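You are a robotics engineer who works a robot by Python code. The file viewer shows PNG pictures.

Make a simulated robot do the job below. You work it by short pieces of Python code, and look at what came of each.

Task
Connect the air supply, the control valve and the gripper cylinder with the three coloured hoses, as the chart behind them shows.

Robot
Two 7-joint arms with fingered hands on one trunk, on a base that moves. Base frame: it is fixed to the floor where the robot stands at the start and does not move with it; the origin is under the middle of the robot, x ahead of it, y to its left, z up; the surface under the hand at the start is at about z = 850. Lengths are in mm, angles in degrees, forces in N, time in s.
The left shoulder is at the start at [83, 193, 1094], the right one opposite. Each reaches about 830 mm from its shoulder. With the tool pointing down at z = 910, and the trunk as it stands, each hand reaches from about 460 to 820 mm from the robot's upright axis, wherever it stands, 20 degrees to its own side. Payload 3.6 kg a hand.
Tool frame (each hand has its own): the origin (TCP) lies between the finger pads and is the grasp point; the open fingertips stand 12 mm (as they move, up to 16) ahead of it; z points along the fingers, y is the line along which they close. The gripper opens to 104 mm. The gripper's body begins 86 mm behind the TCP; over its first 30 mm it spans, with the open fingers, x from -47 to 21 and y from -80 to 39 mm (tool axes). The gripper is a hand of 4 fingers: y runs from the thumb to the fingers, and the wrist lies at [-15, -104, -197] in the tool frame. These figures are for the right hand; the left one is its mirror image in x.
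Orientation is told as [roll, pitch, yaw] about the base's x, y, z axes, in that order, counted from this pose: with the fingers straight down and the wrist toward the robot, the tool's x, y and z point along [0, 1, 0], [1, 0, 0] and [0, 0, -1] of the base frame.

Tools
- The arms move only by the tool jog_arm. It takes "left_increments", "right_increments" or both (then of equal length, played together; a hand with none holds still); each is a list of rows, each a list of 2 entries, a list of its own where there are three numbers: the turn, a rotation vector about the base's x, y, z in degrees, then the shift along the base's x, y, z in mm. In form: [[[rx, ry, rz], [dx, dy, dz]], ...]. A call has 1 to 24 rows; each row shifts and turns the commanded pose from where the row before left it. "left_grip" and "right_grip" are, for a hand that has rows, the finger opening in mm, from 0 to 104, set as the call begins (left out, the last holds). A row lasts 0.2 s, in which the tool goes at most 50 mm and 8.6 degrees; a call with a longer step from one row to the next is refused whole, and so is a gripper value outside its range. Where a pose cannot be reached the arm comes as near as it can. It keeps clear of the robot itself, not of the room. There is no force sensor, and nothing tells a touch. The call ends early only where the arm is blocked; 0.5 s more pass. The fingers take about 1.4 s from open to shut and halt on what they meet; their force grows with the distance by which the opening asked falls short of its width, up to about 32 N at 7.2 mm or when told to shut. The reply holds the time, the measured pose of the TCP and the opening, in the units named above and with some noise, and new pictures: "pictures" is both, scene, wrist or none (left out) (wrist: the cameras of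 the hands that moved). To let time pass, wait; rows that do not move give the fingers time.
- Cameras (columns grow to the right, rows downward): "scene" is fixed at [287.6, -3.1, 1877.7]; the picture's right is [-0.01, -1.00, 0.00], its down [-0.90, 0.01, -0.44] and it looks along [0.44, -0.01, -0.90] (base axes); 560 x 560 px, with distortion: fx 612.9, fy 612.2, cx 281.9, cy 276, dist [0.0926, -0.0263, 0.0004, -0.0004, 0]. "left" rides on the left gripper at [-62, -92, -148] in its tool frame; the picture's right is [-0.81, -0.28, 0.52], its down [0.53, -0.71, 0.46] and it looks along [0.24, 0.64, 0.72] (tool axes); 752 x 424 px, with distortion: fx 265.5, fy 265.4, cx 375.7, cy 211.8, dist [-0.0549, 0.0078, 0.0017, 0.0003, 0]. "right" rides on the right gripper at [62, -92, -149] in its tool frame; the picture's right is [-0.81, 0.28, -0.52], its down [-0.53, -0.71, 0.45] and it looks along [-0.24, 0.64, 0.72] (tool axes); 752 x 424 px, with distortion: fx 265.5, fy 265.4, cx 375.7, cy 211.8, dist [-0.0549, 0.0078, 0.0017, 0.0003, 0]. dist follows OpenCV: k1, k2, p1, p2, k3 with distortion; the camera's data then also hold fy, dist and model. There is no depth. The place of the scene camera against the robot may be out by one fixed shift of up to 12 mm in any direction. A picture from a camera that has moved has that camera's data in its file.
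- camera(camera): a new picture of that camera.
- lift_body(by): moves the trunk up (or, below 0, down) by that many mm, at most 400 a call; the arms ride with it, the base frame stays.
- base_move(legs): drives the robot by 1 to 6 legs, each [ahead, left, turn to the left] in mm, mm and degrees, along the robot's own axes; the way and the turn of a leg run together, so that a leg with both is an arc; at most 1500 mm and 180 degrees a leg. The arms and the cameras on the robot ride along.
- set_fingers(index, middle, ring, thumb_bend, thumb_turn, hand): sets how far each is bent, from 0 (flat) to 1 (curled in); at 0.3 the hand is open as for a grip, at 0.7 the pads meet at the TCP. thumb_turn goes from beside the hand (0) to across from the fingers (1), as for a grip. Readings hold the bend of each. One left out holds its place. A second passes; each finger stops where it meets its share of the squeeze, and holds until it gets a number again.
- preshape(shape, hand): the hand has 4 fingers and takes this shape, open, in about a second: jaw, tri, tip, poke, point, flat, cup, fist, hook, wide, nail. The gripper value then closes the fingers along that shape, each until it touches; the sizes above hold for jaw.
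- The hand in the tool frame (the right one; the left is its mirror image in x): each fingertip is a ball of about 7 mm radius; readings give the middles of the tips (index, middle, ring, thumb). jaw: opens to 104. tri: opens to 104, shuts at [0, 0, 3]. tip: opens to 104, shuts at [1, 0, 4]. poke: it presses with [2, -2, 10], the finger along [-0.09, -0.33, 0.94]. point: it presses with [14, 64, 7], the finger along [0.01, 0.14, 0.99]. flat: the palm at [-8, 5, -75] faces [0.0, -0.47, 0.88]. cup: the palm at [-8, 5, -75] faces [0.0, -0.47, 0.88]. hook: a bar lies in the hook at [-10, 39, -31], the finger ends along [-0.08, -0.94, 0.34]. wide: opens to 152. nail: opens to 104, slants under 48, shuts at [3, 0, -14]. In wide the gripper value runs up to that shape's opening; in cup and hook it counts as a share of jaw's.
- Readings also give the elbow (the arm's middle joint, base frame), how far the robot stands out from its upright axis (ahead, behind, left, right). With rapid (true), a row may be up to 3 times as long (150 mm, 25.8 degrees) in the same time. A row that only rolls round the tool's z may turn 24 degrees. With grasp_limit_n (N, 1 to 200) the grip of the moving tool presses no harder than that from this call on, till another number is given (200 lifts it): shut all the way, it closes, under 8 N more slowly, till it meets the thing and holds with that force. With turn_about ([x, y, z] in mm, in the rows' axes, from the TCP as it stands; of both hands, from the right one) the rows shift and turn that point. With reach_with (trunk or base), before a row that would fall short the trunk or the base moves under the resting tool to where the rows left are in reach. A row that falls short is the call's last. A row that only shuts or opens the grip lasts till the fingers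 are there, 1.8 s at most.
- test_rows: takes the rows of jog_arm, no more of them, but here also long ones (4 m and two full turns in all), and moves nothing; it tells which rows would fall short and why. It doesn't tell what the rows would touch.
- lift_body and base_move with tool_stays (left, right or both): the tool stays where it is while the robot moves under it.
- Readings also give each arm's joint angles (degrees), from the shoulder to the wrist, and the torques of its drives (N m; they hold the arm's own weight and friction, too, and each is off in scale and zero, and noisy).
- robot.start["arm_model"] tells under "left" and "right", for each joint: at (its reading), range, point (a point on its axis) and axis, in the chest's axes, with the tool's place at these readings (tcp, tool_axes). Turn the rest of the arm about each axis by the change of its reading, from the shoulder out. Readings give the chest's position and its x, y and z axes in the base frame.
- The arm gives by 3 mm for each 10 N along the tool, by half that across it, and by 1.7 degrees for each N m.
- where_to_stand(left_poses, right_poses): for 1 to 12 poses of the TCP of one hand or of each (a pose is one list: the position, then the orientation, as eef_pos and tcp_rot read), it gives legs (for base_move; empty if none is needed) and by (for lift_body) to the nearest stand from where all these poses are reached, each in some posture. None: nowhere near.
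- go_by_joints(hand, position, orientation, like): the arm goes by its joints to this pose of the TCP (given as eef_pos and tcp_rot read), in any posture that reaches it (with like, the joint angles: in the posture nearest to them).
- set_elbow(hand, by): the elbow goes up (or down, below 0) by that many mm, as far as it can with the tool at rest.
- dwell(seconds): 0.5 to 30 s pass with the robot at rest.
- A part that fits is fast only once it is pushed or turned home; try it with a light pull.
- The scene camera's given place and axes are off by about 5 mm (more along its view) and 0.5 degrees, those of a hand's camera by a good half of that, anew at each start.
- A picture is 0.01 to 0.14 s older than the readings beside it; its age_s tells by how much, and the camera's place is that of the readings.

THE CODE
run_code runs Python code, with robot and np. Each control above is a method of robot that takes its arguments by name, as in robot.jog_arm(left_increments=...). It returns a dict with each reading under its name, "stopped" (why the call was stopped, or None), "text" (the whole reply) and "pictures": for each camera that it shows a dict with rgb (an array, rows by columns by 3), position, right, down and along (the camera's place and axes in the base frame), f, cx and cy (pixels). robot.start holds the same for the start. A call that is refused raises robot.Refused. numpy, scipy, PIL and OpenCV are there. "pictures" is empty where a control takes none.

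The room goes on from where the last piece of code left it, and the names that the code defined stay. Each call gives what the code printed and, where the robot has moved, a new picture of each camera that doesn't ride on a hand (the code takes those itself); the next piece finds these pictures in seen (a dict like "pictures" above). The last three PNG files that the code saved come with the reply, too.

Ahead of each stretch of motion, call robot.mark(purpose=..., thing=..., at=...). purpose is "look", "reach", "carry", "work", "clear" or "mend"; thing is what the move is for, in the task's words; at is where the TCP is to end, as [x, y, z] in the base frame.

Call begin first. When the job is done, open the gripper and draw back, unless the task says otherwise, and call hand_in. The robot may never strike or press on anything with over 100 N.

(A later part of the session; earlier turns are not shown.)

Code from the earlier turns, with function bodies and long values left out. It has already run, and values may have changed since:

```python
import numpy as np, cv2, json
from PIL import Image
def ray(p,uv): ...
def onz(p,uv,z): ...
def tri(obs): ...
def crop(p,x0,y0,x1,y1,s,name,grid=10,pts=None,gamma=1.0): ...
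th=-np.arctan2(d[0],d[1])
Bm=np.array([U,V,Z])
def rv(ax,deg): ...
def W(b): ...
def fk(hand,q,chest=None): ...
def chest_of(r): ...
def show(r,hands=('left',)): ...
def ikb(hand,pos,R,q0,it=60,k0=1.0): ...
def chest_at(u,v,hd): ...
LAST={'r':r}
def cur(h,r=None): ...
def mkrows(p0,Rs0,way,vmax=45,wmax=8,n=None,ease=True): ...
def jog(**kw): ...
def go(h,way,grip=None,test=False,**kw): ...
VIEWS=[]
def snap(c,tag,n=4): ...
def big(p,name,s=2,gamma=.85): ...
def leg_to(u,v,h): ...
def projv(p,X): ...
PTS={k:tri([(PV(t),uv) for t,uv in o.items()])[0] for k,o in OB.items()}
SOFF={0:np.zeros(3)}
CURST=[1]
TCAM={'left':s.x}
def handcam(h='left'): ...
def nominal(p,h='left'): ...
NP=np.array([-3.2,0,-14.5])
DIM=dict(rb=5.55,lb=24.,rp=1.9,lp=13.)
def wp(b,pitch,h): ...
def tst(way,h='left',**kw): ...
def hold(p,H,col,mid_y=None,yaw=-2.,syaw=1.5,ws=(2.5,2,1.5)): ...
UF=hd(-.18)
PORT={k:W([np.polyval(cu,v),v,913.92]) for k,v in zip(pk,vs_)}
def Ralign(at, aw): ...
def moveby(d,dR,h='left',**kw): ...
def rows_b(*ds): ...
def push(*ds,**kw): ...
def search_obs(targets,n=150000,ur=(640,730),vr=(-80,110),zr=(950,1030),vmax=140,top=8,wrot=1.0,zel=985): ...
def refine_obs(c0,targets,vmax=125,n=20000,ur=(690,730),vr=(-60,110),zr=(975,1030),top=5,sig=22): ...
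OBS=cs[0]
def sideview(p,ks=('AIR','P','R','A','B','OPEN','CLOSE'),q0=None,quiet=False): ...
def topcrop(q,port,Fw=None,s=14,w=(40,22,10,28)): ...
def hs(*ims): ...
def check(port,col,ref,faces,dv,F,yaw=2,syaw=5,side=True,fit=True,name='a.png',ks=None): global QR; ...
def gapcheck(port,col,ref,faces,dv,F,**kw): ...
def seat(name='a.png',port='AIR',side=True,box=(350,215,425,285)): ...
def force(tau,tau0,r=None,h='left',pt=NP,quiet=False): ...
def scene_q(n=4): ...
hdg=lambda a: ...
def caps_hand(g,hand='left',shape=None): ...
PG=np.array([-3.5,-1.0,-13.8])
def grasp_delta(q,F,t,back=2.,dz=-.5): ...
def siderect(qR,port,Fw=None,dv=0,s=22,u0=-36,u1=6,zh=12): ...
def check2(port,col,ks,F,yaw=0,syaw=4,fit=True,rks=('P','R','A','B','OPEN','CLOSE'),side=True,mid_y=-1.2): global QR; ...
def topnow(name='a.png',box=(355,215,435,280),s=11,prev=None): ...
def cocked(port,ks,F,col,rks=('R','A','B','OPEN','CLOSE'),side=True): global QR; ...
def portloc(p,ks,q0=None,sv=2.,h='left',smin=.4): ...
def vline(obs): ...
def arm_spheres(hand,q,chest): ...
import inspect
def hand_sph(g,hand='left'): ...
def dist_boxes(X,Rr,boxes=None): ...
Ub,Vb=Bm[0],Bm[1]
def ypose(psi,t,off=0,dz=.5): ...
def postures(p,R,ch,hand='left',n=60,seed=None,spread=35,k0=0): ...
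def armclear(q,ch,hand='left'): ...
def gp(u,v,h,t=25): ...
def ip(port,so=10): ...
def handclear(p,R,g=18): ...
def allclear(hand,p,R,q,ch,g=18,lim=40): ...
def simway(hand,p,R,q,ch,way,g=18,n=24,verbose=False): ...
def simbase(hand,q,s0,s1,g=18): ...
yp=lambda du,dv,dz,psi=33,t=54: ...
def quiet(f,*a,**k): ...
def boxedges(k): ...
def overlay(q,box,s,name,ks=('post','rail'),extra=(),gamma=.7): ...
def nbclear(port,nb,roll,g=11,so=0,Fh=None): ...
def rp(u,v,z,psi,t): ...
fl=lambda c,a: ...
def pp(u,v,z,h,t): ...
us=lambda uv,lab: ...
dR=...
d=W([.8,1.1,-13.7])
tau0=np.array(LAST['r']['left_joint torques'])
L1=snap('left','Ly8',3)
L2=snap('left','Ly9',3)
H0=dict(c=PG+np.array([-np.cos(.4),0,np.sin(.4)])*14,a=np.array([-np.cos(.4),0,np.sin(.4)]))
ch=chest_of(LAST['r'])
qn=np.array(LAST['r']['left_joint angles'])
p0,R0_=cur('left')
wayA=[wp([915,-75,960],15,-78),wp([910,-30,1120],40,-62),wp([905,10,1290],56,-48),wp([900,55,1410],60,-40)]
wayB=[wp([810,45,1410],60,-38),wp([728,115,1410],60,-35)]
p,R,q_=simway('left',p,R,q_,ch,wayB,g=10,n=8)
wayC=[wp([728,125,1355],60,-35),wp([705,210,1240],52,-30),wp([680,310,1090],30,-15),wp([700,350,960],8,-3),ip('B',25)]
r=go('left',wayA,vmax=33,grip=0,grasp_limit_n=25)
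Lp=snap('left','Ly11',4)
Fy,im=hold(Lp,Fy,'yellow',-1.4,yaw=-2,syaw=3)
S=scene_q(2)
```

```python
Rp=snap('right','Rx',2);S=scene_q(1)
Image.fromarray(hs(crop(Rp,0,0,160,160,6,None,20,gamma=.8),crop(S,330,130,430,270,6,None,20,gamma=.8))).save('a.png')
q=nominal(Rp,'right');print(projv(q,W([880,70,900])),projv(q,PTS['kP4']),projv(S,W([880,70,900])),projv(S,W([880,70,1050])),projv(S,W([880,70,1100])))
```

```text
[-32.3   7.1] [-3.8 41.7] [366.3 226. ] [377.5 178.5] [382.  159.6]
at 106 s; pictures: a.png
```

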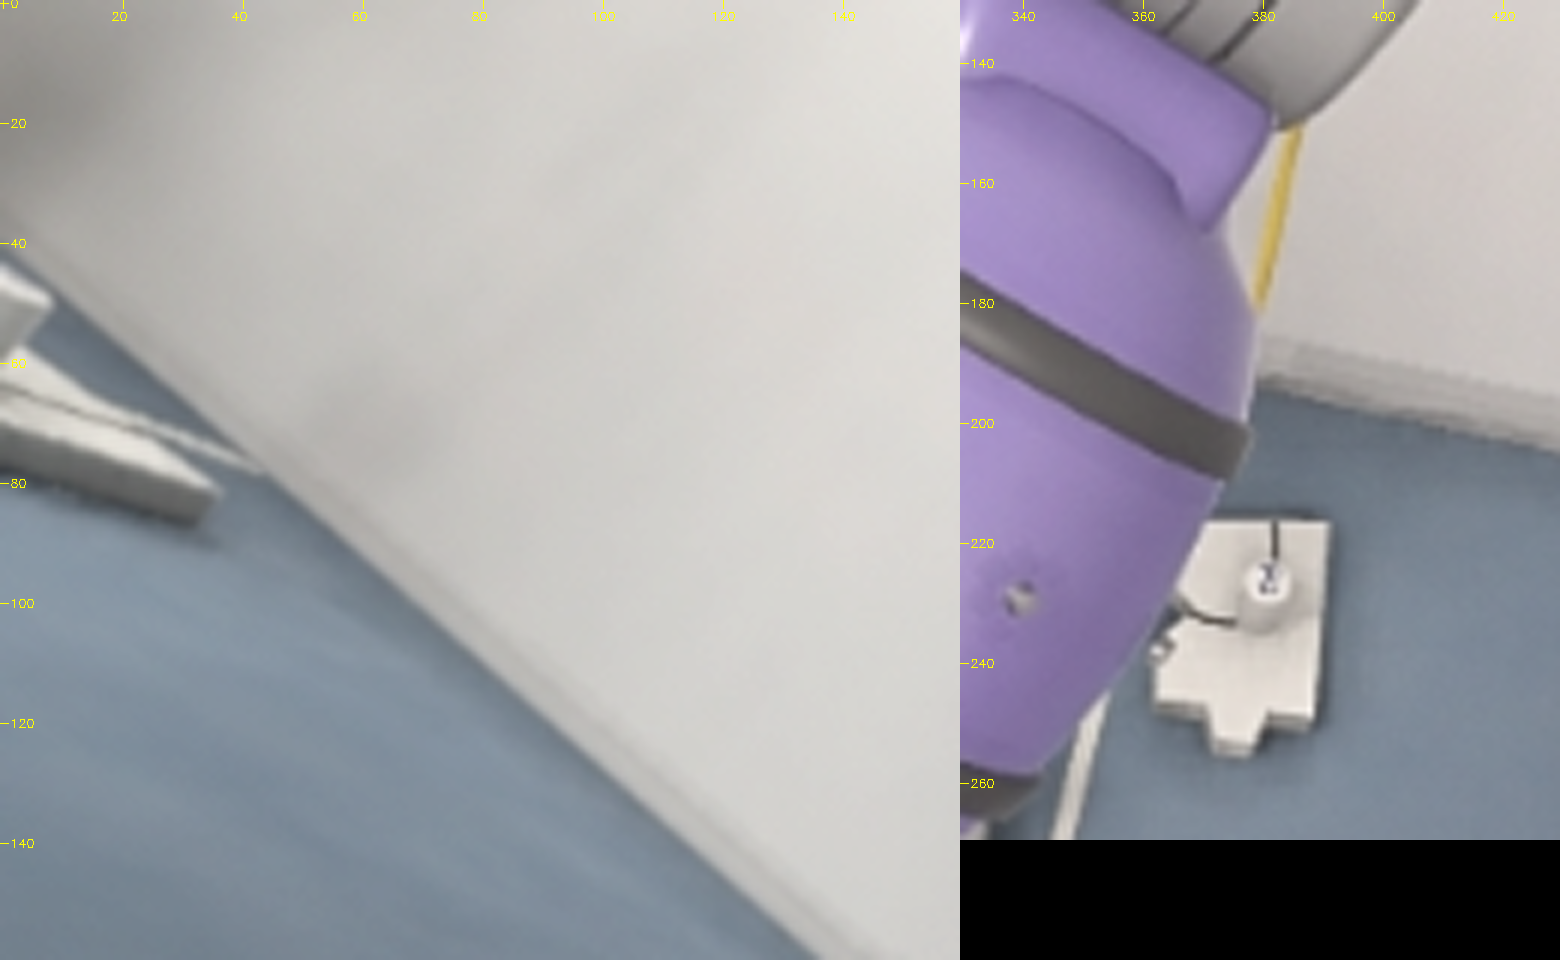

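```python
ch=chest_of(LAST['r']);qn=np.array(LAST['r']['left_joint angles']);p0,R0_=cur('left')
wayB=[wp([900,55,1470],60,-40),wp([830,40,1470],60,-40),wp([775,62,1470],60,-40),wp([750,95,1465],60,-40)]
p,R,q_=simway('left',p0,R0_,qn,ch,wayB,g=10,n=8);print(tst(wayB,vmax=22))
ch2=chest_at(185,-150,-20)
wayC=[wp([750,95,1400],60,-40),wp([700,155,1325],57,-38),wp([645,225,1230],50,-30),wp([635,305,1110],32,-16),wp([690,350,970],8,-3),ip('B',25)]
q2=ikb('left',(ch2[1].T@(p-ch2[0]))[None],(ch2[1].T@R)[None],q_[None])[0][0]
simway('left',p,R,q2,ch2,wayC,g=10,verbose=True,n=12)
r=go('left',wayB,vmax=22)
S=scene_q(1);crop(S,200,100,460,400,4,'a.png',20,gamma=.8)
```

```text
margin 22 q [80.0, 116.0, 17.0, 84.0, 78.0, -78.0, 101.0] {}
(12, 'every row is in reach')
   [761.0, 86.0, 1402.0] [58.0, 111.0, 27.0, 106.0, 77.0, -66.0, 124.0] {}
   [738.0, 114.0, 1360.0] [73.0, 96.0, 22.0, 114.0, 70.0, -80.0, 118.0] {}
   [711.0, 146.0, 1320.0] [78.0, 76.0, 34.0, 120.0, 61.0, -101.0, 106.0] {}
   [687.0, 177.0, 1278.0] [64.0, 71.0, 53.0, 125.0, 60.0, -109.0, 100.0] {}
   [664.0, 208.0, 1236.0] [47.0, 66.0, 73.0, 130.0, 61.0, -111.0, 95.0] {}
   [653.0, 240.0, 1190.0] [29.0, 62.0, 87.0, 132.0, 60.0, -110.0, 91.0] {}
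   [648.0, 273.0, 1143.0] [14.0, 56.0, 94.0, 132.0, 57.0, -106.0, 89.0] {}
   [646.0, 304.0, 1095.0] [2.0, 51.0, 95.0, 132.0, 53.0, -102.0, 88.0] {}
   [664.0, 321.0, 1043.0] [-7.0, 51.0, 89.0, 130.0, 46.0, -98.0, 92.0] {}
   [682.0, 338.0, 991.0] [-15.0, 54.0, 81.0, 124.0, 41.0, -97.0, 98.0] {}
   [700.0, 350.0, 943.0] [-19.0, 60.0, 73.0, 117.0, 38.0, -97.0, 104.0] {}
   [717.0, 352.0, 901.0] [-22.0, 69.0, 65.0, 108.0, 41.0, -98.0, 110.0] {}
margin 4 q [-22.0, 69.0, 65.0, 108.0, 41.0, -98.0, 110.0] {}
t 108.4 stopped None base [107.4, -209.9, -53.3] chest [142.8, -267.7, 1100.1]
left pos [756.1, -117.3, 1456.0] bench [ 760.4   85.3 1456. ] rot [-81.3, -0.1, 34.6] gap 5.0 bend [0.75, 1.0, 1.0, 0.5, 1.0]
  tips [[-5.0, 8.6, -13.3], [8.9, -2.1, -59.7], [25.6, -4.8, -66.7], [-5.2, -11.9, -14.4]] 
  q [84.1, 126.9, 0.0, 85.0, 89.9, -65.1, 102.9] tau [-2.04, 8.99, 5.28, -1.38, -0.35, 1.07, 0.0] elbow [ 399.3  195.9 1229.7]
at 109 s; pictures: scene, a.png
```

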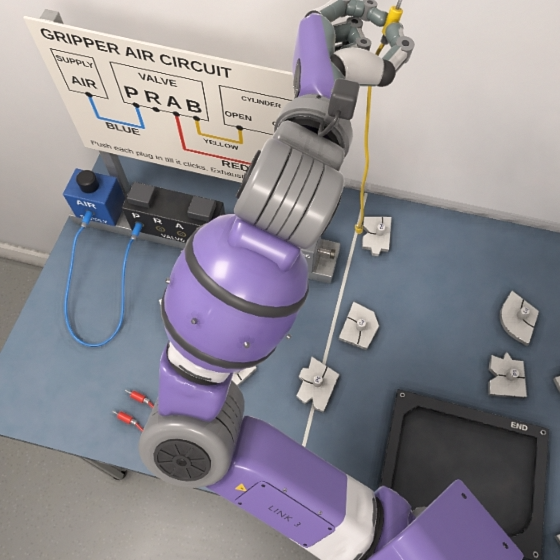

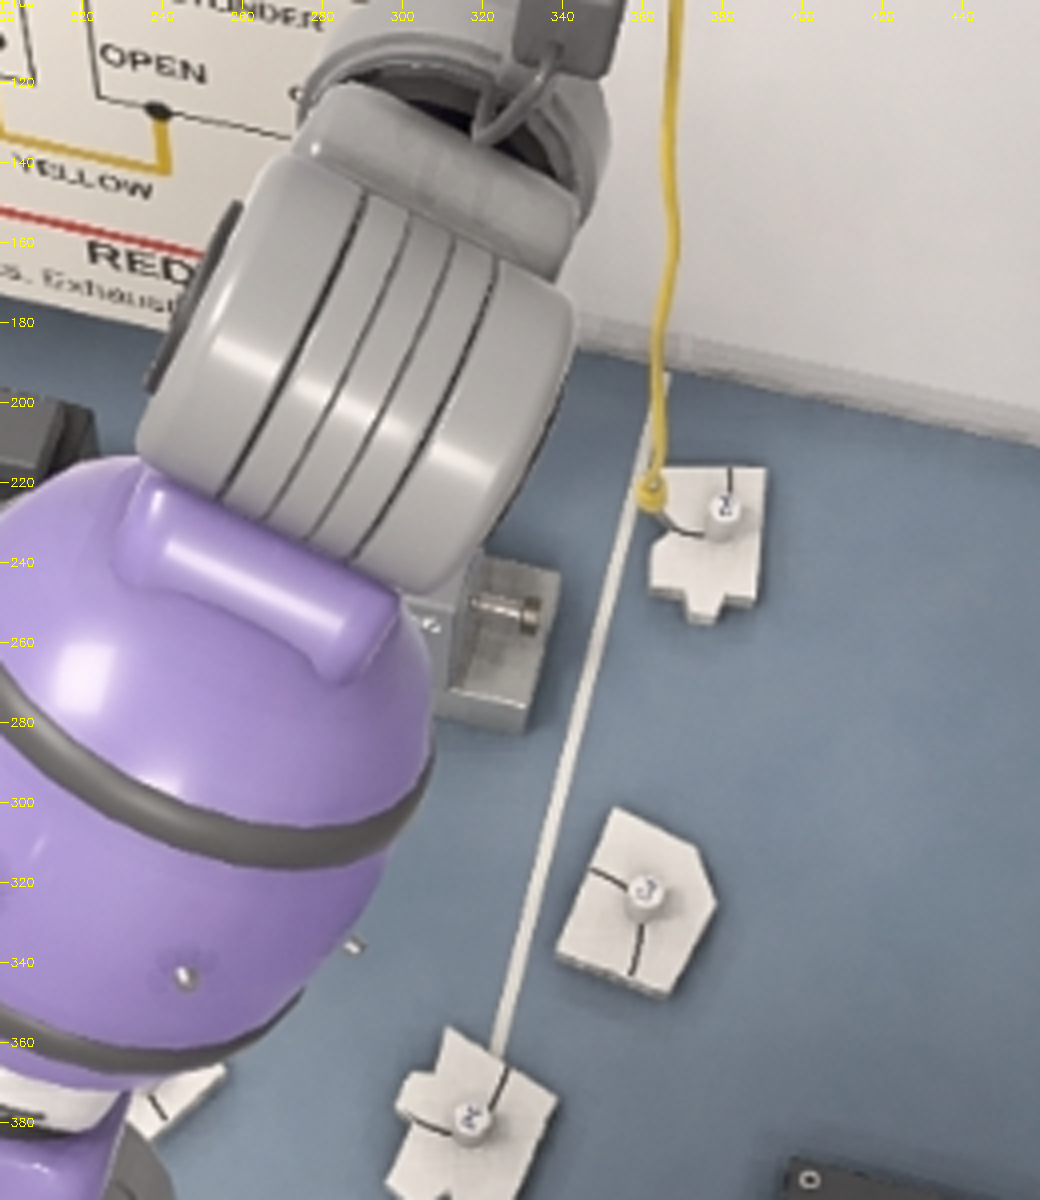

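```python
import time
ims=[]
for i in range(6):
    x=robot.camera(camera='scene');ims.append(crop(x['pictures']['scene'],290,130,400,330,3,None,20,gamma=.8));print(x.get('time'))
Image.fromarray(hs(*ims)).save('a.png')
print([np.round(projv(S,W([725,115,z]))).tolist() for z in(915,1000,1100,1200)])
```

```text
None
None
None
None
None
None
[[324.0, 291.0], [327.0, 269.0], [331.0, 238.0], [336.0, 200.0]]
at 112 s; pictures: a.png
```

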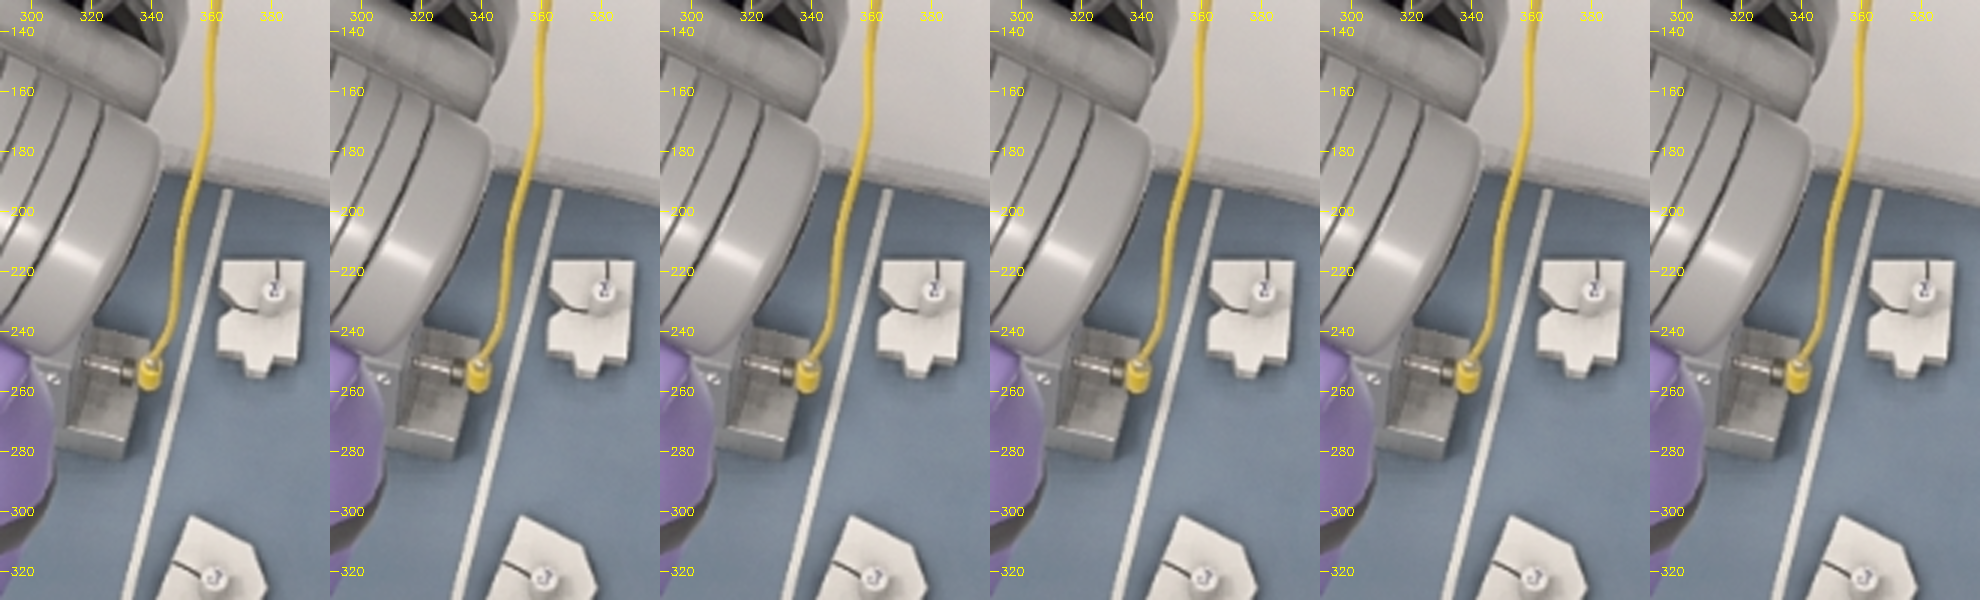

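```python
S=scene_q(4)
for z in(940,970,1000,1030):print(z,Bm@onz(S,(338.7,254.5),z),613*12/np.linalg.norm(onz(S,(338.7,254.5),z)-S['position']))
crop(S,325,235,355,270,24,'a.png',5)
ch=chest_of(LAST['r']);qn=np.array(LAST['r']['left_joint angles']);p0,R0_=cur('left')
print(Bm@(p0+R0_@NP),projv(S,p0+R0_@NP))
for st_ in[(185,-150,-20),(200,-140,-10),(175,-160,-22)]:
    ch2=chest_at(*st_);q2=qn.copy()
    for s in np.linspace(0,1,8):
        c_=chest_at(*(np.array([159,-174,-38])*(1-s)+s*np.array(st_)));q2=ikb('left',(c_[1].T@(p0-c_[0]))[None],(c_[1].T@R0_)[None],q2[None],it=20,k0=.2)[0][0]
    print(st_,np.round(q2))
    wayC=[wp([745,115,1345],60,-40),wp([705,170,1275],55,-38),wp([670,240,1185],46,-30),wp([665,310,1075],28,-16),wp([700,350,965],8,-3),ip('B',25)]
    simway('left',p0,R0_,q2,ch2,wayC,g=10,n=12)
print(Bm@OBS[0],Bm@(OBS[0]+OBS[1]@[-15,-104,-197]));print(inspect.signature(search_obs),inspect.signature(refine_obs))
```

```text
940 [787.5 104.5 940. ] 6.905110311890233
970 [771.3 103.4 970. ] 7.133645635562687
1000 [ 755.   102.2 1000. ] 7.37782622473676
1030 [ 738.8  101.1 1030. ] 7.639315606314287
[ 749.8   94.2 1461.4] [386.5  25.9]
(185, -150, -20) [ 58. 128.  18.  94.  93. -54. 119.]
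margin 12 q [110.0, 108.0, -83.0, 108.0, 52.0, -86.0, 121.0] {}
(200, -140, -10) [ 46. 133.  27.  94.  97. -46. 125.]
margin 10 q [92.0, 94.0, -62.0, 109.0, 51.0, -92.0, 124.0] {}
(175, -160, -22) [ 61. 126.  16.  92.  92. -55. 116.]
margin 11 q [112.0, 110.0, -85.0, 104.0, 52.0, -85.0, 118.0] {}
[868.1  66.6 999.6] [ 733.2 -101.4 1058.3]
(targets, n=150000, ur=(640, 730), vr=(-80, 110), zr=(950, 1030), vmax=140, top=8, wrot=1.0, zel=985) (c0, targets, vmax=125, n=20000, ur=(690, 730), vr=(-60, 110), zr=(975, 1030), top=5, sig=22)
at 112 s; pictures: a.png
```

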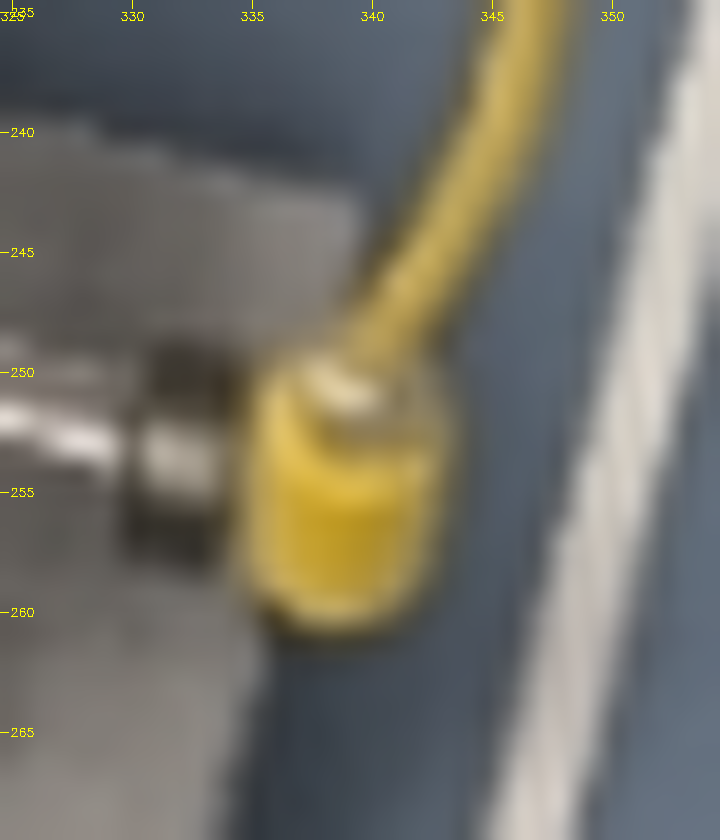

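```python
simbase('right',LAST['r']['right_joint angles'],(159,-174,-38),(185,-150,-20),104)
leg=leg_to(185,-150,-20);print(leg)
r=robot.base_move(legs=[leg],tool_stays='left');LAST['r']=r;show(r,('left','right'))
x,y,h=r['robot x, y, heading'];print(Bm@[x,y,0],h-np.degrees(th))
SOFF[3]=np.zeros(3);CURST[0]=3
ch=chest_of(r);pr,Rr_=cur('right');OB2=(OBS[0]+W([5,-80,-8]),OBS[1])
print('cam',Bm@(OB2[0]+OB2[1]@TCAM['right']))
p,R,q_=simway('right',pr,Rr_,r['right_joint angles'],ch,[OB2],g=104,n=8);print('elbow',Bm@fk('right',q_,ch)[2][3]);print(tst([OB2],'right'))
```

```text
right rides to [838.0, -222.0, 1006.0] {}
[11.191128070321533, 34.172069494337705, 18.079953100048336]
t 115.8 stopped None base [138.3, -195.7, -35.3] chest [190.2, -234.0, 1100.4]
left pos [759.0, -114.1, 1457.2] bench [ 762.3   89.2 1457.2] rot [-81.2, 0.0, 35.0] gap 4.6 bend [0.75, 1.0, 1.0, 0.5, 1.0]
  tips [[-4.4, 8.2, -12.5], [9.8, -1.5, -57.6], [25.6, -4.8, -66.7], [-5.2, -11.9, -14.4]] 
  q [58.8, 129.8, 15.2, 91.6, 96.2, -51.6, 116.9] tau [3.72, 9.94, 5.53, -3.68, -0.58, 0.95, 0.0] elbow [ 345.6  242.8 1288.8]
right pos [745.6, -437.2, 999.8] bench [ 834.2 -226.1  999.8] rot [-11.0, -46.7, 21.7] gap 103.6 bend [0.3, 0.3, 0.3, 0.3, 0.97]
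  tips [[6.6, 58.2, 3.9], [-11.3, 58.8, 4.1], [-27.4, 58.9, -0.1], [-0.5, -59.1, 1.4]] 
  q [95.8, 14.5, -58.5, 92.5, -149.4, 32.9, -158.4] tau [17.08, -1.33, 6.17, 3.39, -0.26, -0.99, 0.06] elbow [ 437.4 -508.4  962.4]
[ 184.8 -152.5    0. ] -20.079953100048336
cam [ 711.2 -100.5 1018.7]
margin 6 q [126.0, -17.0, -107.0, 47.0, -128.0, -8.0, -136.0] {}
elbow [ 507.9 -351.3 1096.4]
(6, 'every row is in reach')
at 116 s; pictures: scene
```

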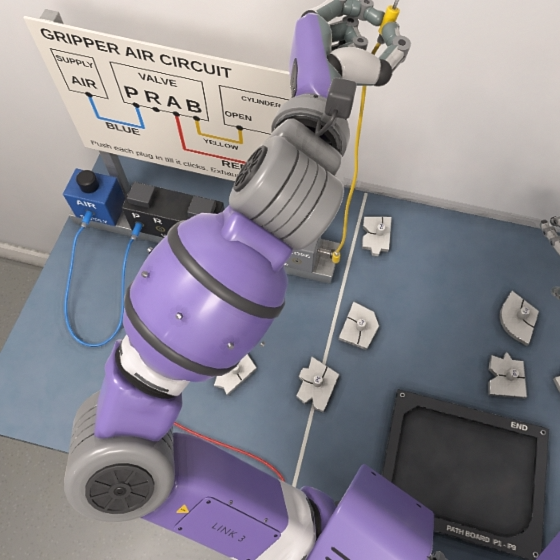

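```python
def go2(wl,wr,n=None,vmax=35,**kw):
    nl=len(mkrows(*cur('left'),wl,vmax=vmax));nr=len(mkrows(*cur('right'),wr,vmax=vmax));n=n or max(nl,nr)
    return jog(left_increments=mkrows(*cur('left'),wl,vmax=vmax,n=n),right_increments=mkrows(*cur('right'),wr,vmax=vmax,n=n),**kw)
r=go2([wp([728,112,1380],60,-40)],[OB2])
robot.dwell(seconds=.5) if False else None
Rp=snap('right','Ry1',4);big(Rp,'a.png',gamma=.8)
```

```text
t 118.1 stopped None base [138.3, -195.7, -35.3] chest [190.1, -234.1, 1100.4]
left pos [738.8, -93.6, 1373.9] bench [ 737.5  103.6 1373.9] rot [-80.9, 0.2, 34.7] gap 4.6 bend [0.75, 1.0, 1.0, 0.5, 1.0]
  tips [[-4.4, 8.2, -12.5], [9.8, -1.5, -57.6], [25.6, -4.8, -66.7], [-5.2, -11.9, -14.4]] 
  q [80.2, 119.5, -1.3, 111.0, 83.8, -54.5, 124.1] tau [1.82, 8.22, 5.83, -3.1, -0.6, 0.85, -0.02] elbow [ 332.9  284.5 1215.3]
right pos [839.2, -242.4, 991.9] bench [873.4 -13.6 991.9] rot [-10.5, -46.7, 41.8] gap 103.6 bend [0.3, 0.3, 0.3, 0.3, 0.97]
  tips [[6.6, 58.2, 3.9], [-11.3, 58.8, 4.1], [-27.4, 58.9, -0.1], [-0.5, -59.1, 1.4]] 
  q [127.9, -17.9, -110.4, 45.7, -122.4, -10.1, -137.3] tau [16.55, 1.45, 5.42, -2.05, 0.08, -0.62, 0.01] elbow [ 507.6 -347.9 1102.7]
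at 119 s; pictures: scene, a.png
```

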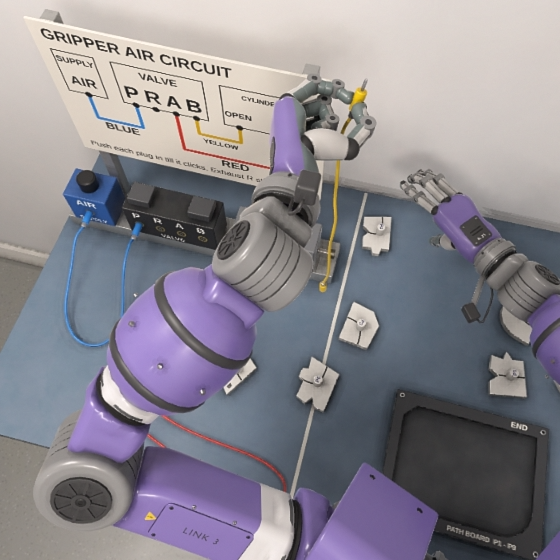

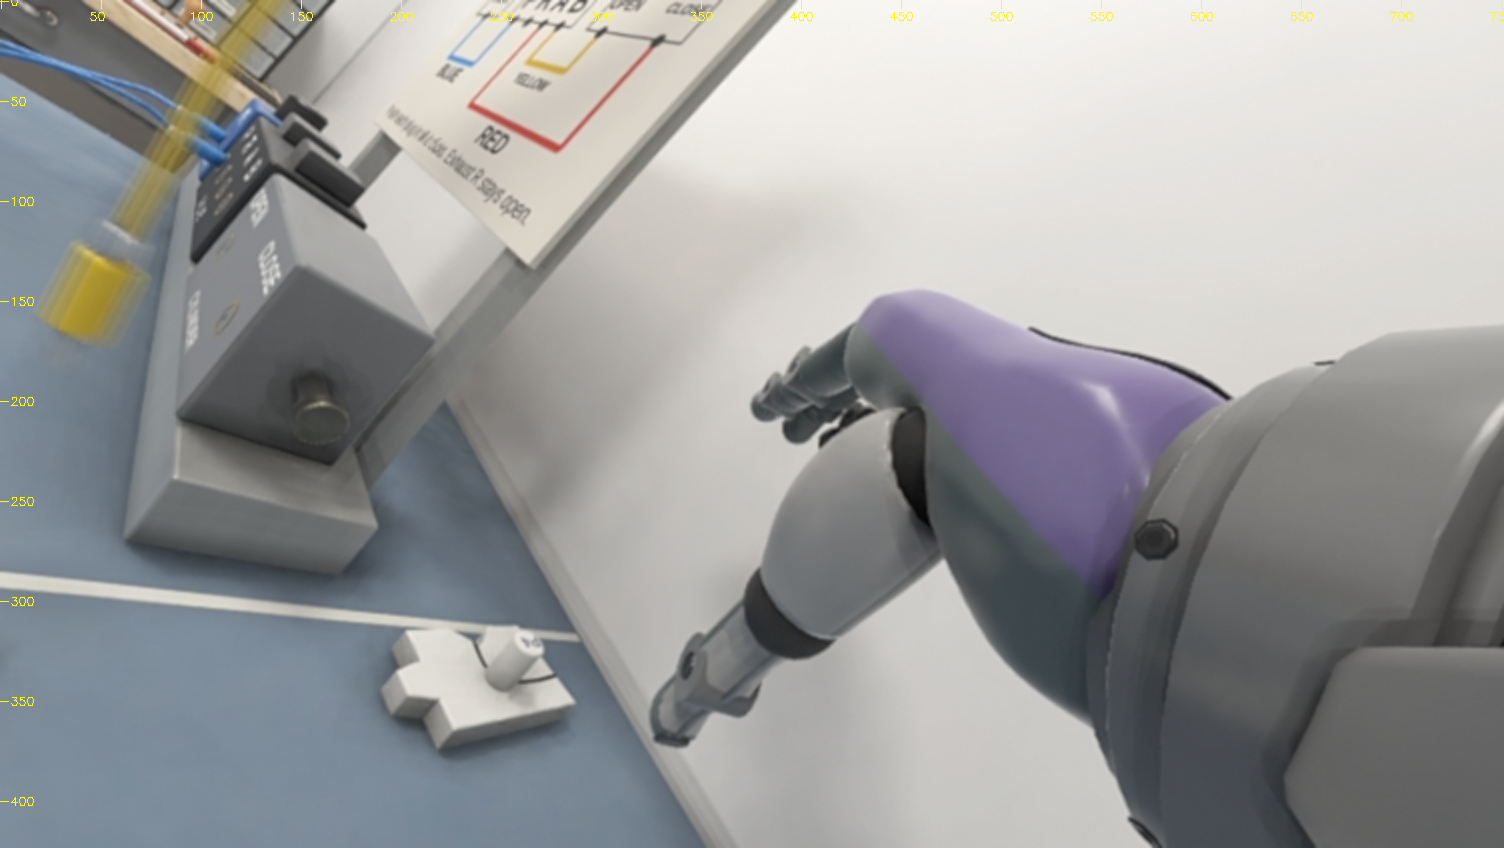

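```python
Rp=snap('right','Ry2',4);S=scene_q(4)
QR=sideview(Rp,ks=('R','A','B','OPEN','CLOSE'))
Image.fromarray(hs(crop(Rp,0,80,130,210,7,None,10,gamma=.8),crop(S,300,250,350,310,15,None,5))).save('a.png')
```

```text
side: n 5 err [[0.24, 0.06], [0.14, -0.22], [-0.28, -0.02], [-0.14, 0.18], [0.08, -0.02]] vo [-1.7 -1.3  0.   0.  -0.  -0. ]
at 120 s; pictures: a.png
```

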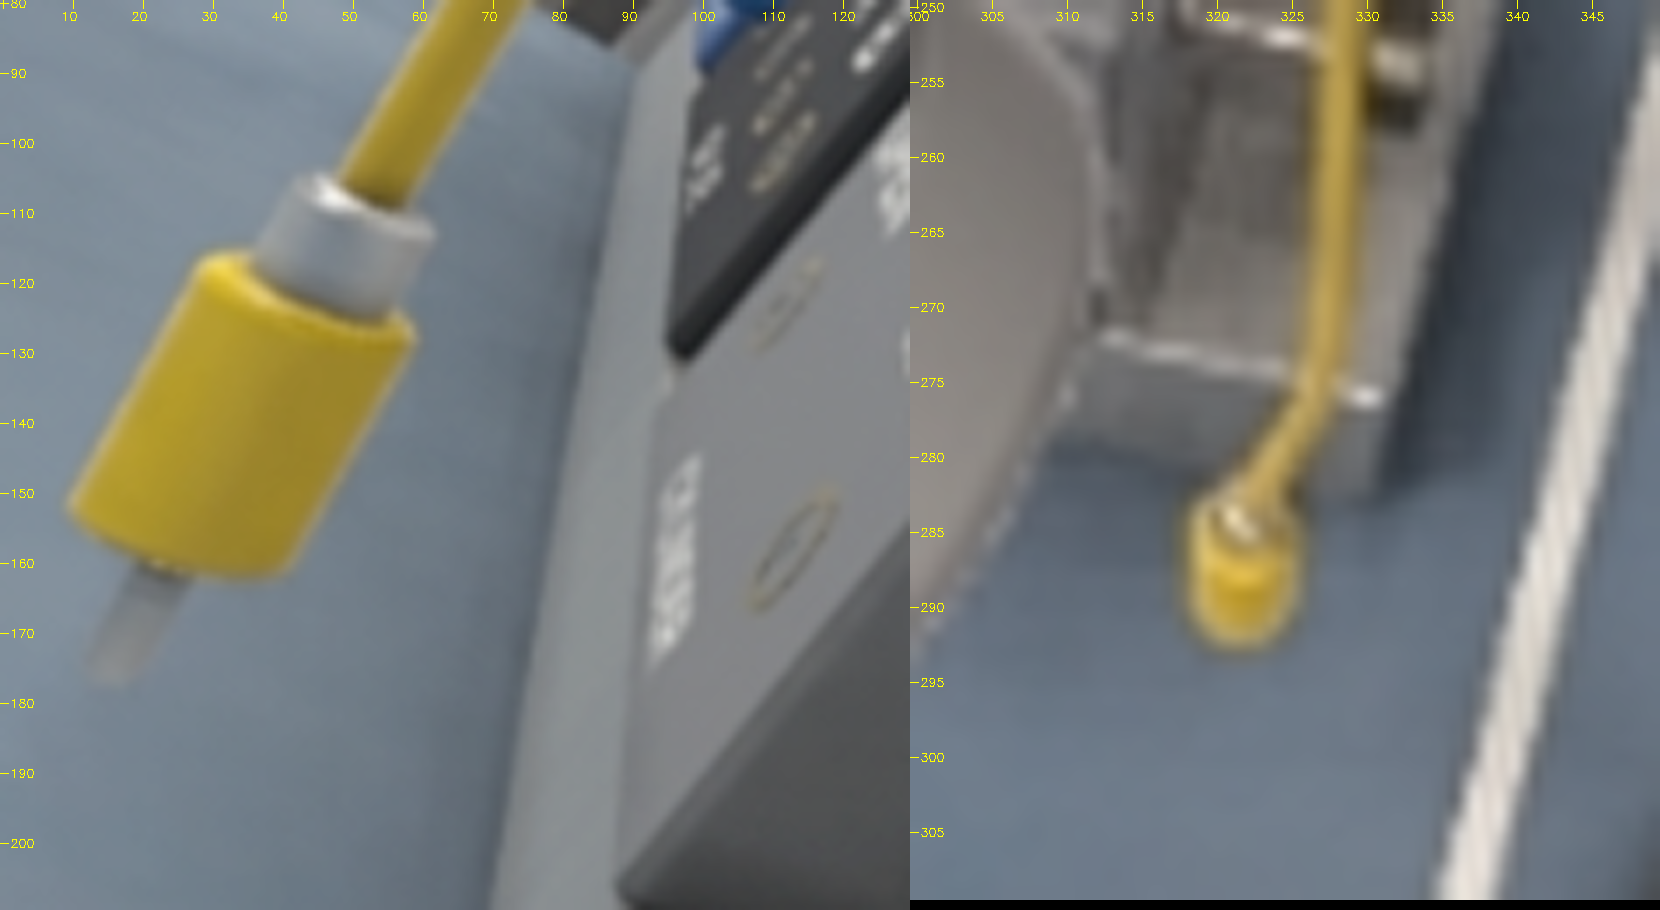

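```python
X,e=tri([(QR,(34.5,139)),(S,(321.6,287.3))]);print('mid',Bm@X,e)
o,d=ray(QR,(15.5,176));t=((X-o)@Vb)/(d@Vb);print('tip',Bm@(o+d*t))
ch=chest_of(LAST['r']);qn=np.array(LAST['r']['left_joint angles']);p0,R0_=cur('left');print(Bm@(p0+R0_@NP))
```

```text
mid [725.6 119.5 925.7] [array([0.2, 0. ]), array([-0.,  0.])]
tip [728.9 119.5 900.4]
[ 726.9  112.5 1379.4]
at 120 s; pictures: none, as the robot has not moved
```

```python
Lp=snap('left','Lx',4);H1=dict(c=np.array([-15.9,-1.2,-7.]),a=np.array([-.93,.0,.37]));Fy,im=hold(Lp,H1,'yellow',-1.4,yaw=-1,syaw=3,ws=(3.5,2.5,1.5));Image.fromarray(im).save('a.png')
def ipF(port,so,Fh,roll=0):
    R=rv(UF,roll)@Ralign(Fh['a'],UF);return PORT[port]-UF*so-R@Fh['tip'],R
wayC=[wp([720,122,1330],60,-40),wp([672,168,1265],56,-38),wp([640,230,1190],46,-32),wp([645,300,1090],30,-20),wp([690,345,975],10,-5),ipF('B',22,Fy)]
simway('left',p0,R0_,qn,ch,wayC,g=10,n=12,verbose=True);print(tst(wayC,vmax=30))
```

```text
in hand: mid [-5.6 -1.3 -9.3] tip [-30.3  -0.9  -2.4] tilt 15.6 yaw 1.0 rms 0.32 n 24 tip px [419.6 240.5]
   [731.0, 113.0, 1325.0] [98.0, 115.0, -18.0, 120.0, 77.0, -56.0, 126.0] {}
   [705.0, 138.0, 1289.0] [113.0, 121.0, -33.0, 125.0, 80.0, -55.0, 121.0] {}
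   [680.0, 164.0, 1254.0] [123.0, 127.0, -44.0, 129.0, 83.0, -54.0, 115.0] {}
   [665.0, 195.0, 1217.0] [129.0, 131.0, -50.0, 130.0, 83.0, -57.0, 108.0] {}
   [650.0, 225.0, 1179.0] [135.0, 135.0, -57.0, 131.0, 82.0, -61.0, 102.0] {}
   [652.0, 254.0, 1138.0] [136.0, 136.0, -62.0, 131.0, 76.0, -65.0, 101.0] {}
   [653.0, 284.0, 1097.0] [136.0, 137.0, -68.0, 130.0, 69.0, -67.0, 100.0] {}
   [662.0, 306.0, 1055.0] [133.0, 135.0, -73.0, 129.0, 62.0, -70.0, 104.0] {}
   [677.0, 323.0, 1013.0] [129.0, 130.0, -78.0, 126.0, 55.0, -73.0, 110.0] {}
   [691.0, 341.0, 971.0] [123.0, 124.0, -82.0, 121.0, 50.0, -77.0, 115.0] {}
   [706.0, 348.0, 936.0] [119.0, 116.0, -83.0, 114.0, 51.0, -82.0, 116.0] {}
   [721.0, 352.0, 903.0] [114.0, 108.0, -84.0, 106.0, 52.0, -86.0, 115.0] {}
margin 10 q [114.0, 108.0, -84.0, 106.0, 52.0, -86.0, 115.0] {}
(21, 'every row is in reach')
at 120 s; pictures: scene, a.png
```

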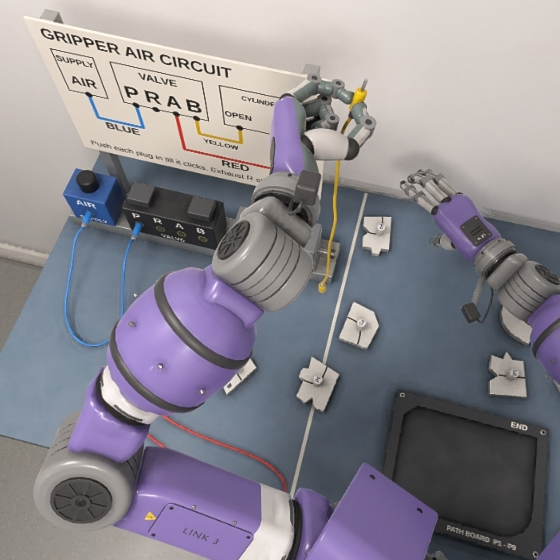

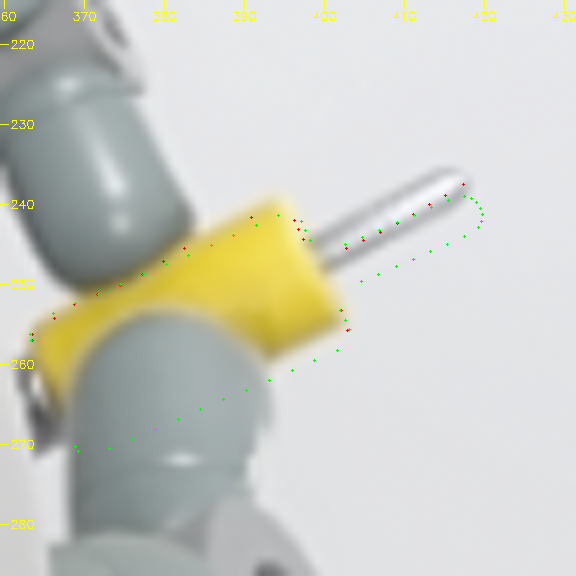

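```python
LV=[v for v in VIEWS if v.get('cam')=='left']
for i,v in enumerate(LV):
    if 'r' in v:print(i,v['tag'],v['r'].get('time'),v['r']['left_finger_gap'],np.array(v['r']['left_fingertips'])[[0,3]].tolist())
```

```text
0 v1 3.5 26.0 [[-0.2, 22.2, 3.8], [1.4, -21.5, 3.2]]
1 v2 5.7 26.0 [[-0.2, 22.2, 3.8], [1.4, -21.5, 3.2]]
2 L3 7.2 19.8 [[0.1, 18.0, 3.2], [0.0, -18.7, 2.8]]
3 L4 8.8 20.4 [[0.1, 18.0, 3.2], [-1.6, -18.8, 2.8]]
4 L5 10.4 3.7 [[-1.4, 4.4, 2.2], [-1.9, -5.2, 1.1]]
5 L6 14.7 21.1 [[-3.3, 18.2, -14.0], [-3.2, -18.3, -15.0]]
6 L7 16.7 22.3 [[-2.7, 17.3, -15.7], [-2.5, -19.5, -15.2]]
7 L8 18.3 5.9 [[-3.6, 9.3, -12.9], [-2.2, -13.2, -14.9]]
8 L9 19.4 15.2 [[-3.2, 12.2, -13.5], [-1.7, -17.1, -16.6]]
9 L10 22.1 8.0 [[-4.5, 9.7, -14.3], [-3.2, -12.8, -16.6]]
10 L11 23.6 7.7 [[-4.5, 9.7, -14.3], [-3.4, -12.8, -15.0]]
11 L12 24.7 6.1 [[-3.8, 9.0, -12.9], [-2.9, -12.3, -15.1]]
12 L13 27.8 5.7 [[-4.4, 8.6, -13.6], [-2.9, -12.3, -15.1]]
13 L14 38.7 6.0 [[-4.4, 8.6, -13.6], [-3.8, -12.0, -15.0]]
14 L15 40.2 6.0 [[-4.4, 8.6, -13.6], [-3.8, -12.0, -15.0]]
15 L16 41.4 5.9 [[-4.4, 8.6, -13.6], [-2.7, -12.4, -15.2]]
16 L17 42.5 5.1 [[-4.0, 9.3, -12.3], [-5.2, -12.0, -15.5]]
17 L18 45.5 5.2 [[-4.0, 9.3, -12.3], [-5.2, -12.0, -15.5]]
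18 Lx 46.4 5.2 [[-4.0, 9.3, -12.3], [-5.2, -12.0, -15.5]]
19 Lx 47.4 5.2 [[-4.0, 9.3, -12.3], [-5.2, -12.0, -15.5]]
20 Lx 48.7 5.7 [[-4.0, 9.3, -12.3], [-2.2, -11.7, -14.9]]
21 Lx 50.0 5.0 [[-4.0, 9.3, -12.3], [-2.2, -11.7, -14.9]]
22 Lx 50.8 4.7 [[-4.1, 6.8, -14.1], [0.5, -12.6, -14.8]]
23 Lx 51.8 4.6 [[-4.1, 6.8, -14.1], [-1.6, -12.1, -15.4]]
24 Lx 52.6 4.6 [[-4.1, 6.8, -14.1], [-1.6, -12.1, -15.4]]
25 Lx 53.2 4.7 [[-4.1, 6.8, -14.1], [-1.7, -12.5, -15.2]]
26 Lx 54.6 3.8 [[-4.6, 8.0, -12.9], [-5.2, -11.8, -15.0]]
27 Lx 55.3 3.8 [[-4.3, 8.3, -13.0], [-5.0, -11.7, -14.8]]
28 L22 59.1 24.3 [[-3.5, 19.0, -14.3], [-2.9, -20.1, -15.1]]
29 L23 60.4 22.0 [[-2.9, 18.0, -13.6], [-2.9, -19.1, -15.2]]
30 L24 61.2 11.6 [[-4.2, 11.0, -12.8], [-2.7, -13.7, -15.2]]
31 L25 65.6 4.4 [[-3.6, 8.6, -13.3], [-3.2, -11.6, -14.6]]
32 Lx 65.6 4.4 [[-3.6, 8.6, -13.3], [-3.2, -11.6, -14.6]]
33 Lx 65.6 4.4 [[-3.6, 8.6, -13.3], [-3.2, -11.6, -14.6]]
34 Lx 66.6 4.4 [[-3.6, 8.6, -13.3], [-3.2, -11.6, -14.6]]
35 Lx 67.8 4.4 [[-4.8, 8.2, -12.6], [-3.2, -11.6, -14.6]]
36 Lx 69.1 4.4 [[-3.8, 8.4, -12.8], [-0.6, -12.7, -16.2]]
37 Lx 69.8 4.5 [[-3.8, 8.4, -12.8], [-0.3, -9.9, -16.7]]
38 Lx 69.8 4.5 [[-3.8, 8.4, -12.8], [-0.3, -9.9, -16.7]]
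39 Lx 69.8 4.5 [[-3.8, 8.4, -12.8], [-0.3, -9.9, -16.7]]
40 Lx 70.7 3.1 [[-3.8, 8.4, -12.8], [2.3, -10.6, -15.6]]
41 Lx 71.3 3.0 [[-3.8, 8.4, -12.8], [0.2, -11.0, -15.4]]
42 Lx 72.9 2.5 [[-3.8, 8.4, -12.8], [-1.9, -10.7, -15.3]]
43 Lx 74.0 27.4 [[-2.9, 19.5, -12.6], [-1.5, -24.6, -14.7]]
44 Lx 76.0 24.1 [[-2.9, 19.5, -12.6], [-1.9, -19.5, -14.4]]
45 Lx 78.3 24.1 [[-2.9, 19.5, -12.6], [-1.9, -19.5, -14.4]]
46 Ly1 80.9 19.8 [[-3.0, 16.9, -13.6], [-1.9, -16.7, -15.4]]
47 Ly2 82.8 19.8 [[-3.0, 16.9, -13.6], [-1.9, -16.7, -15.4]]
48 Ly3 84.2 19.8 [[-3.0, 16.9, -13.6], [-1.9, -16.7, -15.4]]
49 Ly4 85.6 9.6 [[-3.1, 10.9, -14.1], [-1.7, -12.5, -16.1]]
50 Ly5 89.9 6.8 [[-4.8, 9.4, -14.1], [-2.8, -12.7, -15.9]]
51 Ly6 92.6 26.0 [[-2.3, 20.5, -14.1], [-2.5, -20.2, -15.3]]
52 Ly7 95.3 22.2 [[-2.4, 20.0, -12.9], [-2.1, -19.3, -14.5]]
53 Ly8 96.2 22.0 [[-3.4, 17.7, -14.4], [-3.1, -18.7, -15.0]]
54 Ly9 96.9 12.6 [[-3.4, 11.1, -13.4], [-2.9, -14.1, -15.8]]
55 Ly10 97.9 6.5 [[-4.3, 9.8, -13.5], [-3.7, -13.1, -15.4]]
56 Ly11 102.1 5.0 [[-4.4, 8.8, -12.9], [-3.7, -11.9, -15.1]]
57 Lx 118.1 4.6 [[-4.4, 8.2, -12.5], [-5.2, -11.9, -14.4]]
at 120 s; pictures: none, as the robot has not moved
```

```python
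cc=lambda i:crop(LV[i],352,222,428,284,7,None,10,gamma=.8)
Image.fromarray(np.vstack([hs(cc(12),cc(13),cc(16)),hs(cc(30),cc(31),cc(35)),hs(cc(55),cc(56),cc(57))])).save('a.png')
```

```text
at 120 s; pictures: a.png
```

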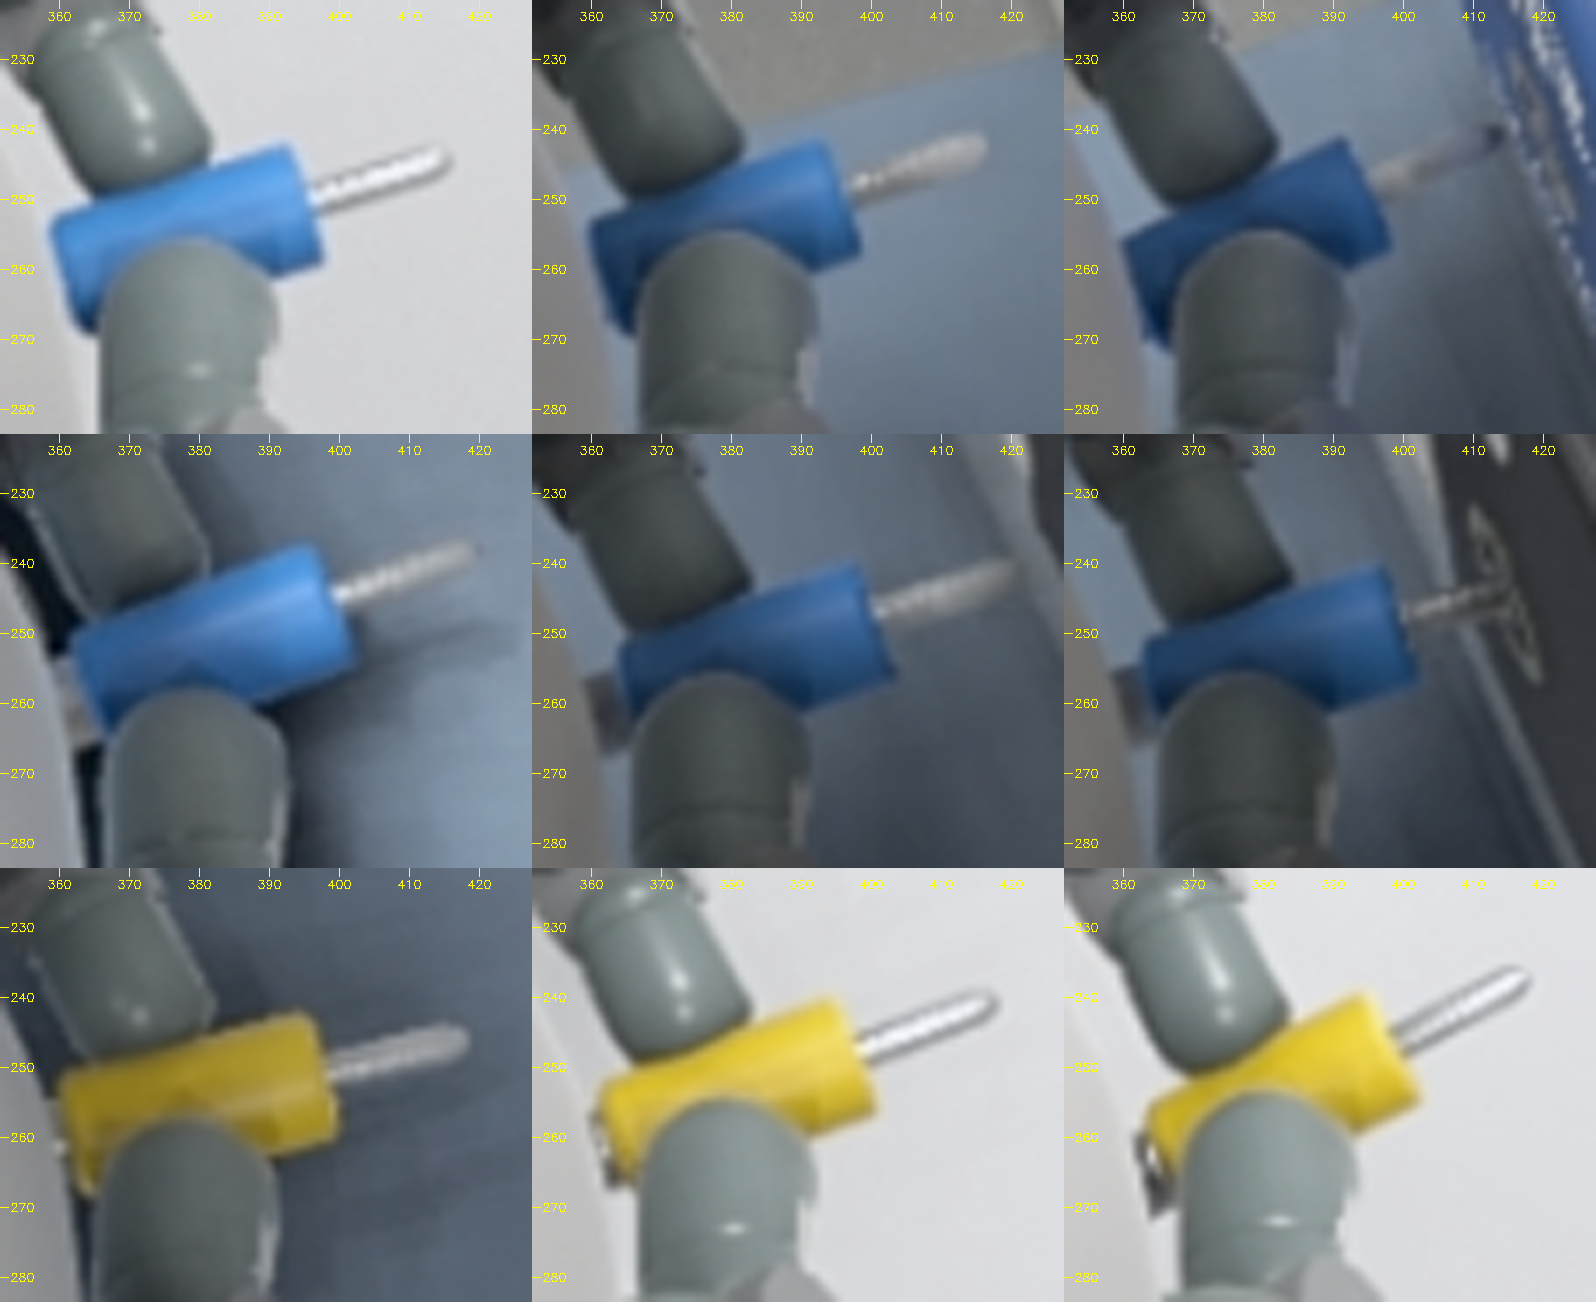

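```python
def mkF(mid,tilt,yaw):
    a=np.array([-np.cos(np.radians(tilt))*np.cos(np.radians(yaw)),np.sin(np.radians(yaw)),np.sin(np.radians(tilt))*np.cos(np.radians(yaw))]);c=np.array(mid,float)+12*a;return dict(c=c,a=a,tip=c+DIM['lp']*a)
hc=handcam()
for t_,y_ in[(17,7),(20,9),(14,5)]:G=mkF((-6.3,-1.3,-11.3),t_,y_);print(t_,y_,projv(hc,G['c']),projv(hc,G['tip']))
Fy=mkF((-6.3,-1.3,-11.3),17,6)
wayC[-1]=ipF('B',18,Fy)
r=go('left',wayC,vmax=30,grip=0,grasp_limit_n=16)
Lp=snap('left','Lx',4);Rp=snap('right','Rx',4);big(Lp,'a.png',gamma=.7);crop(Rp,0,30,200,230,5,'b.png',10,gamma=.7)
```

```text
17 7 [398.9 245.9] [417.5 236.1]
20 9 [398.8 246. ] [417.  236.2]
14 5 [399. 246.] [417.8 236. ]
t 125.0 stopped None base [138.3, -195.7, -35.3] chest [189.1, -233.0, 1101.6]
left pos [792.5, 149.2, 900.4] bench [725.5 352.  900.4] rot [-17.4, 0.0, 68.6] gap 4.9 bend [0.75, 1.0, 1.0, 0.5, 1.0]
  tips [[-4.4, 8.4, -14.7], [9.3, -1.4, -58.5], [25.6, -4.8, -66.7], [-3.5, -11.1, -15.4]] 
  q [109.5, 109.8, -82.1, 106.5, 52.5, -78.3, 113.0] tau [2.49, 3.79, 8.07, -0.13, -0.81, 0.12, 0.1] elbow [ 356.7  309.5 1113.5]
at 125 s; pictures: scene, a.png, b.png
```

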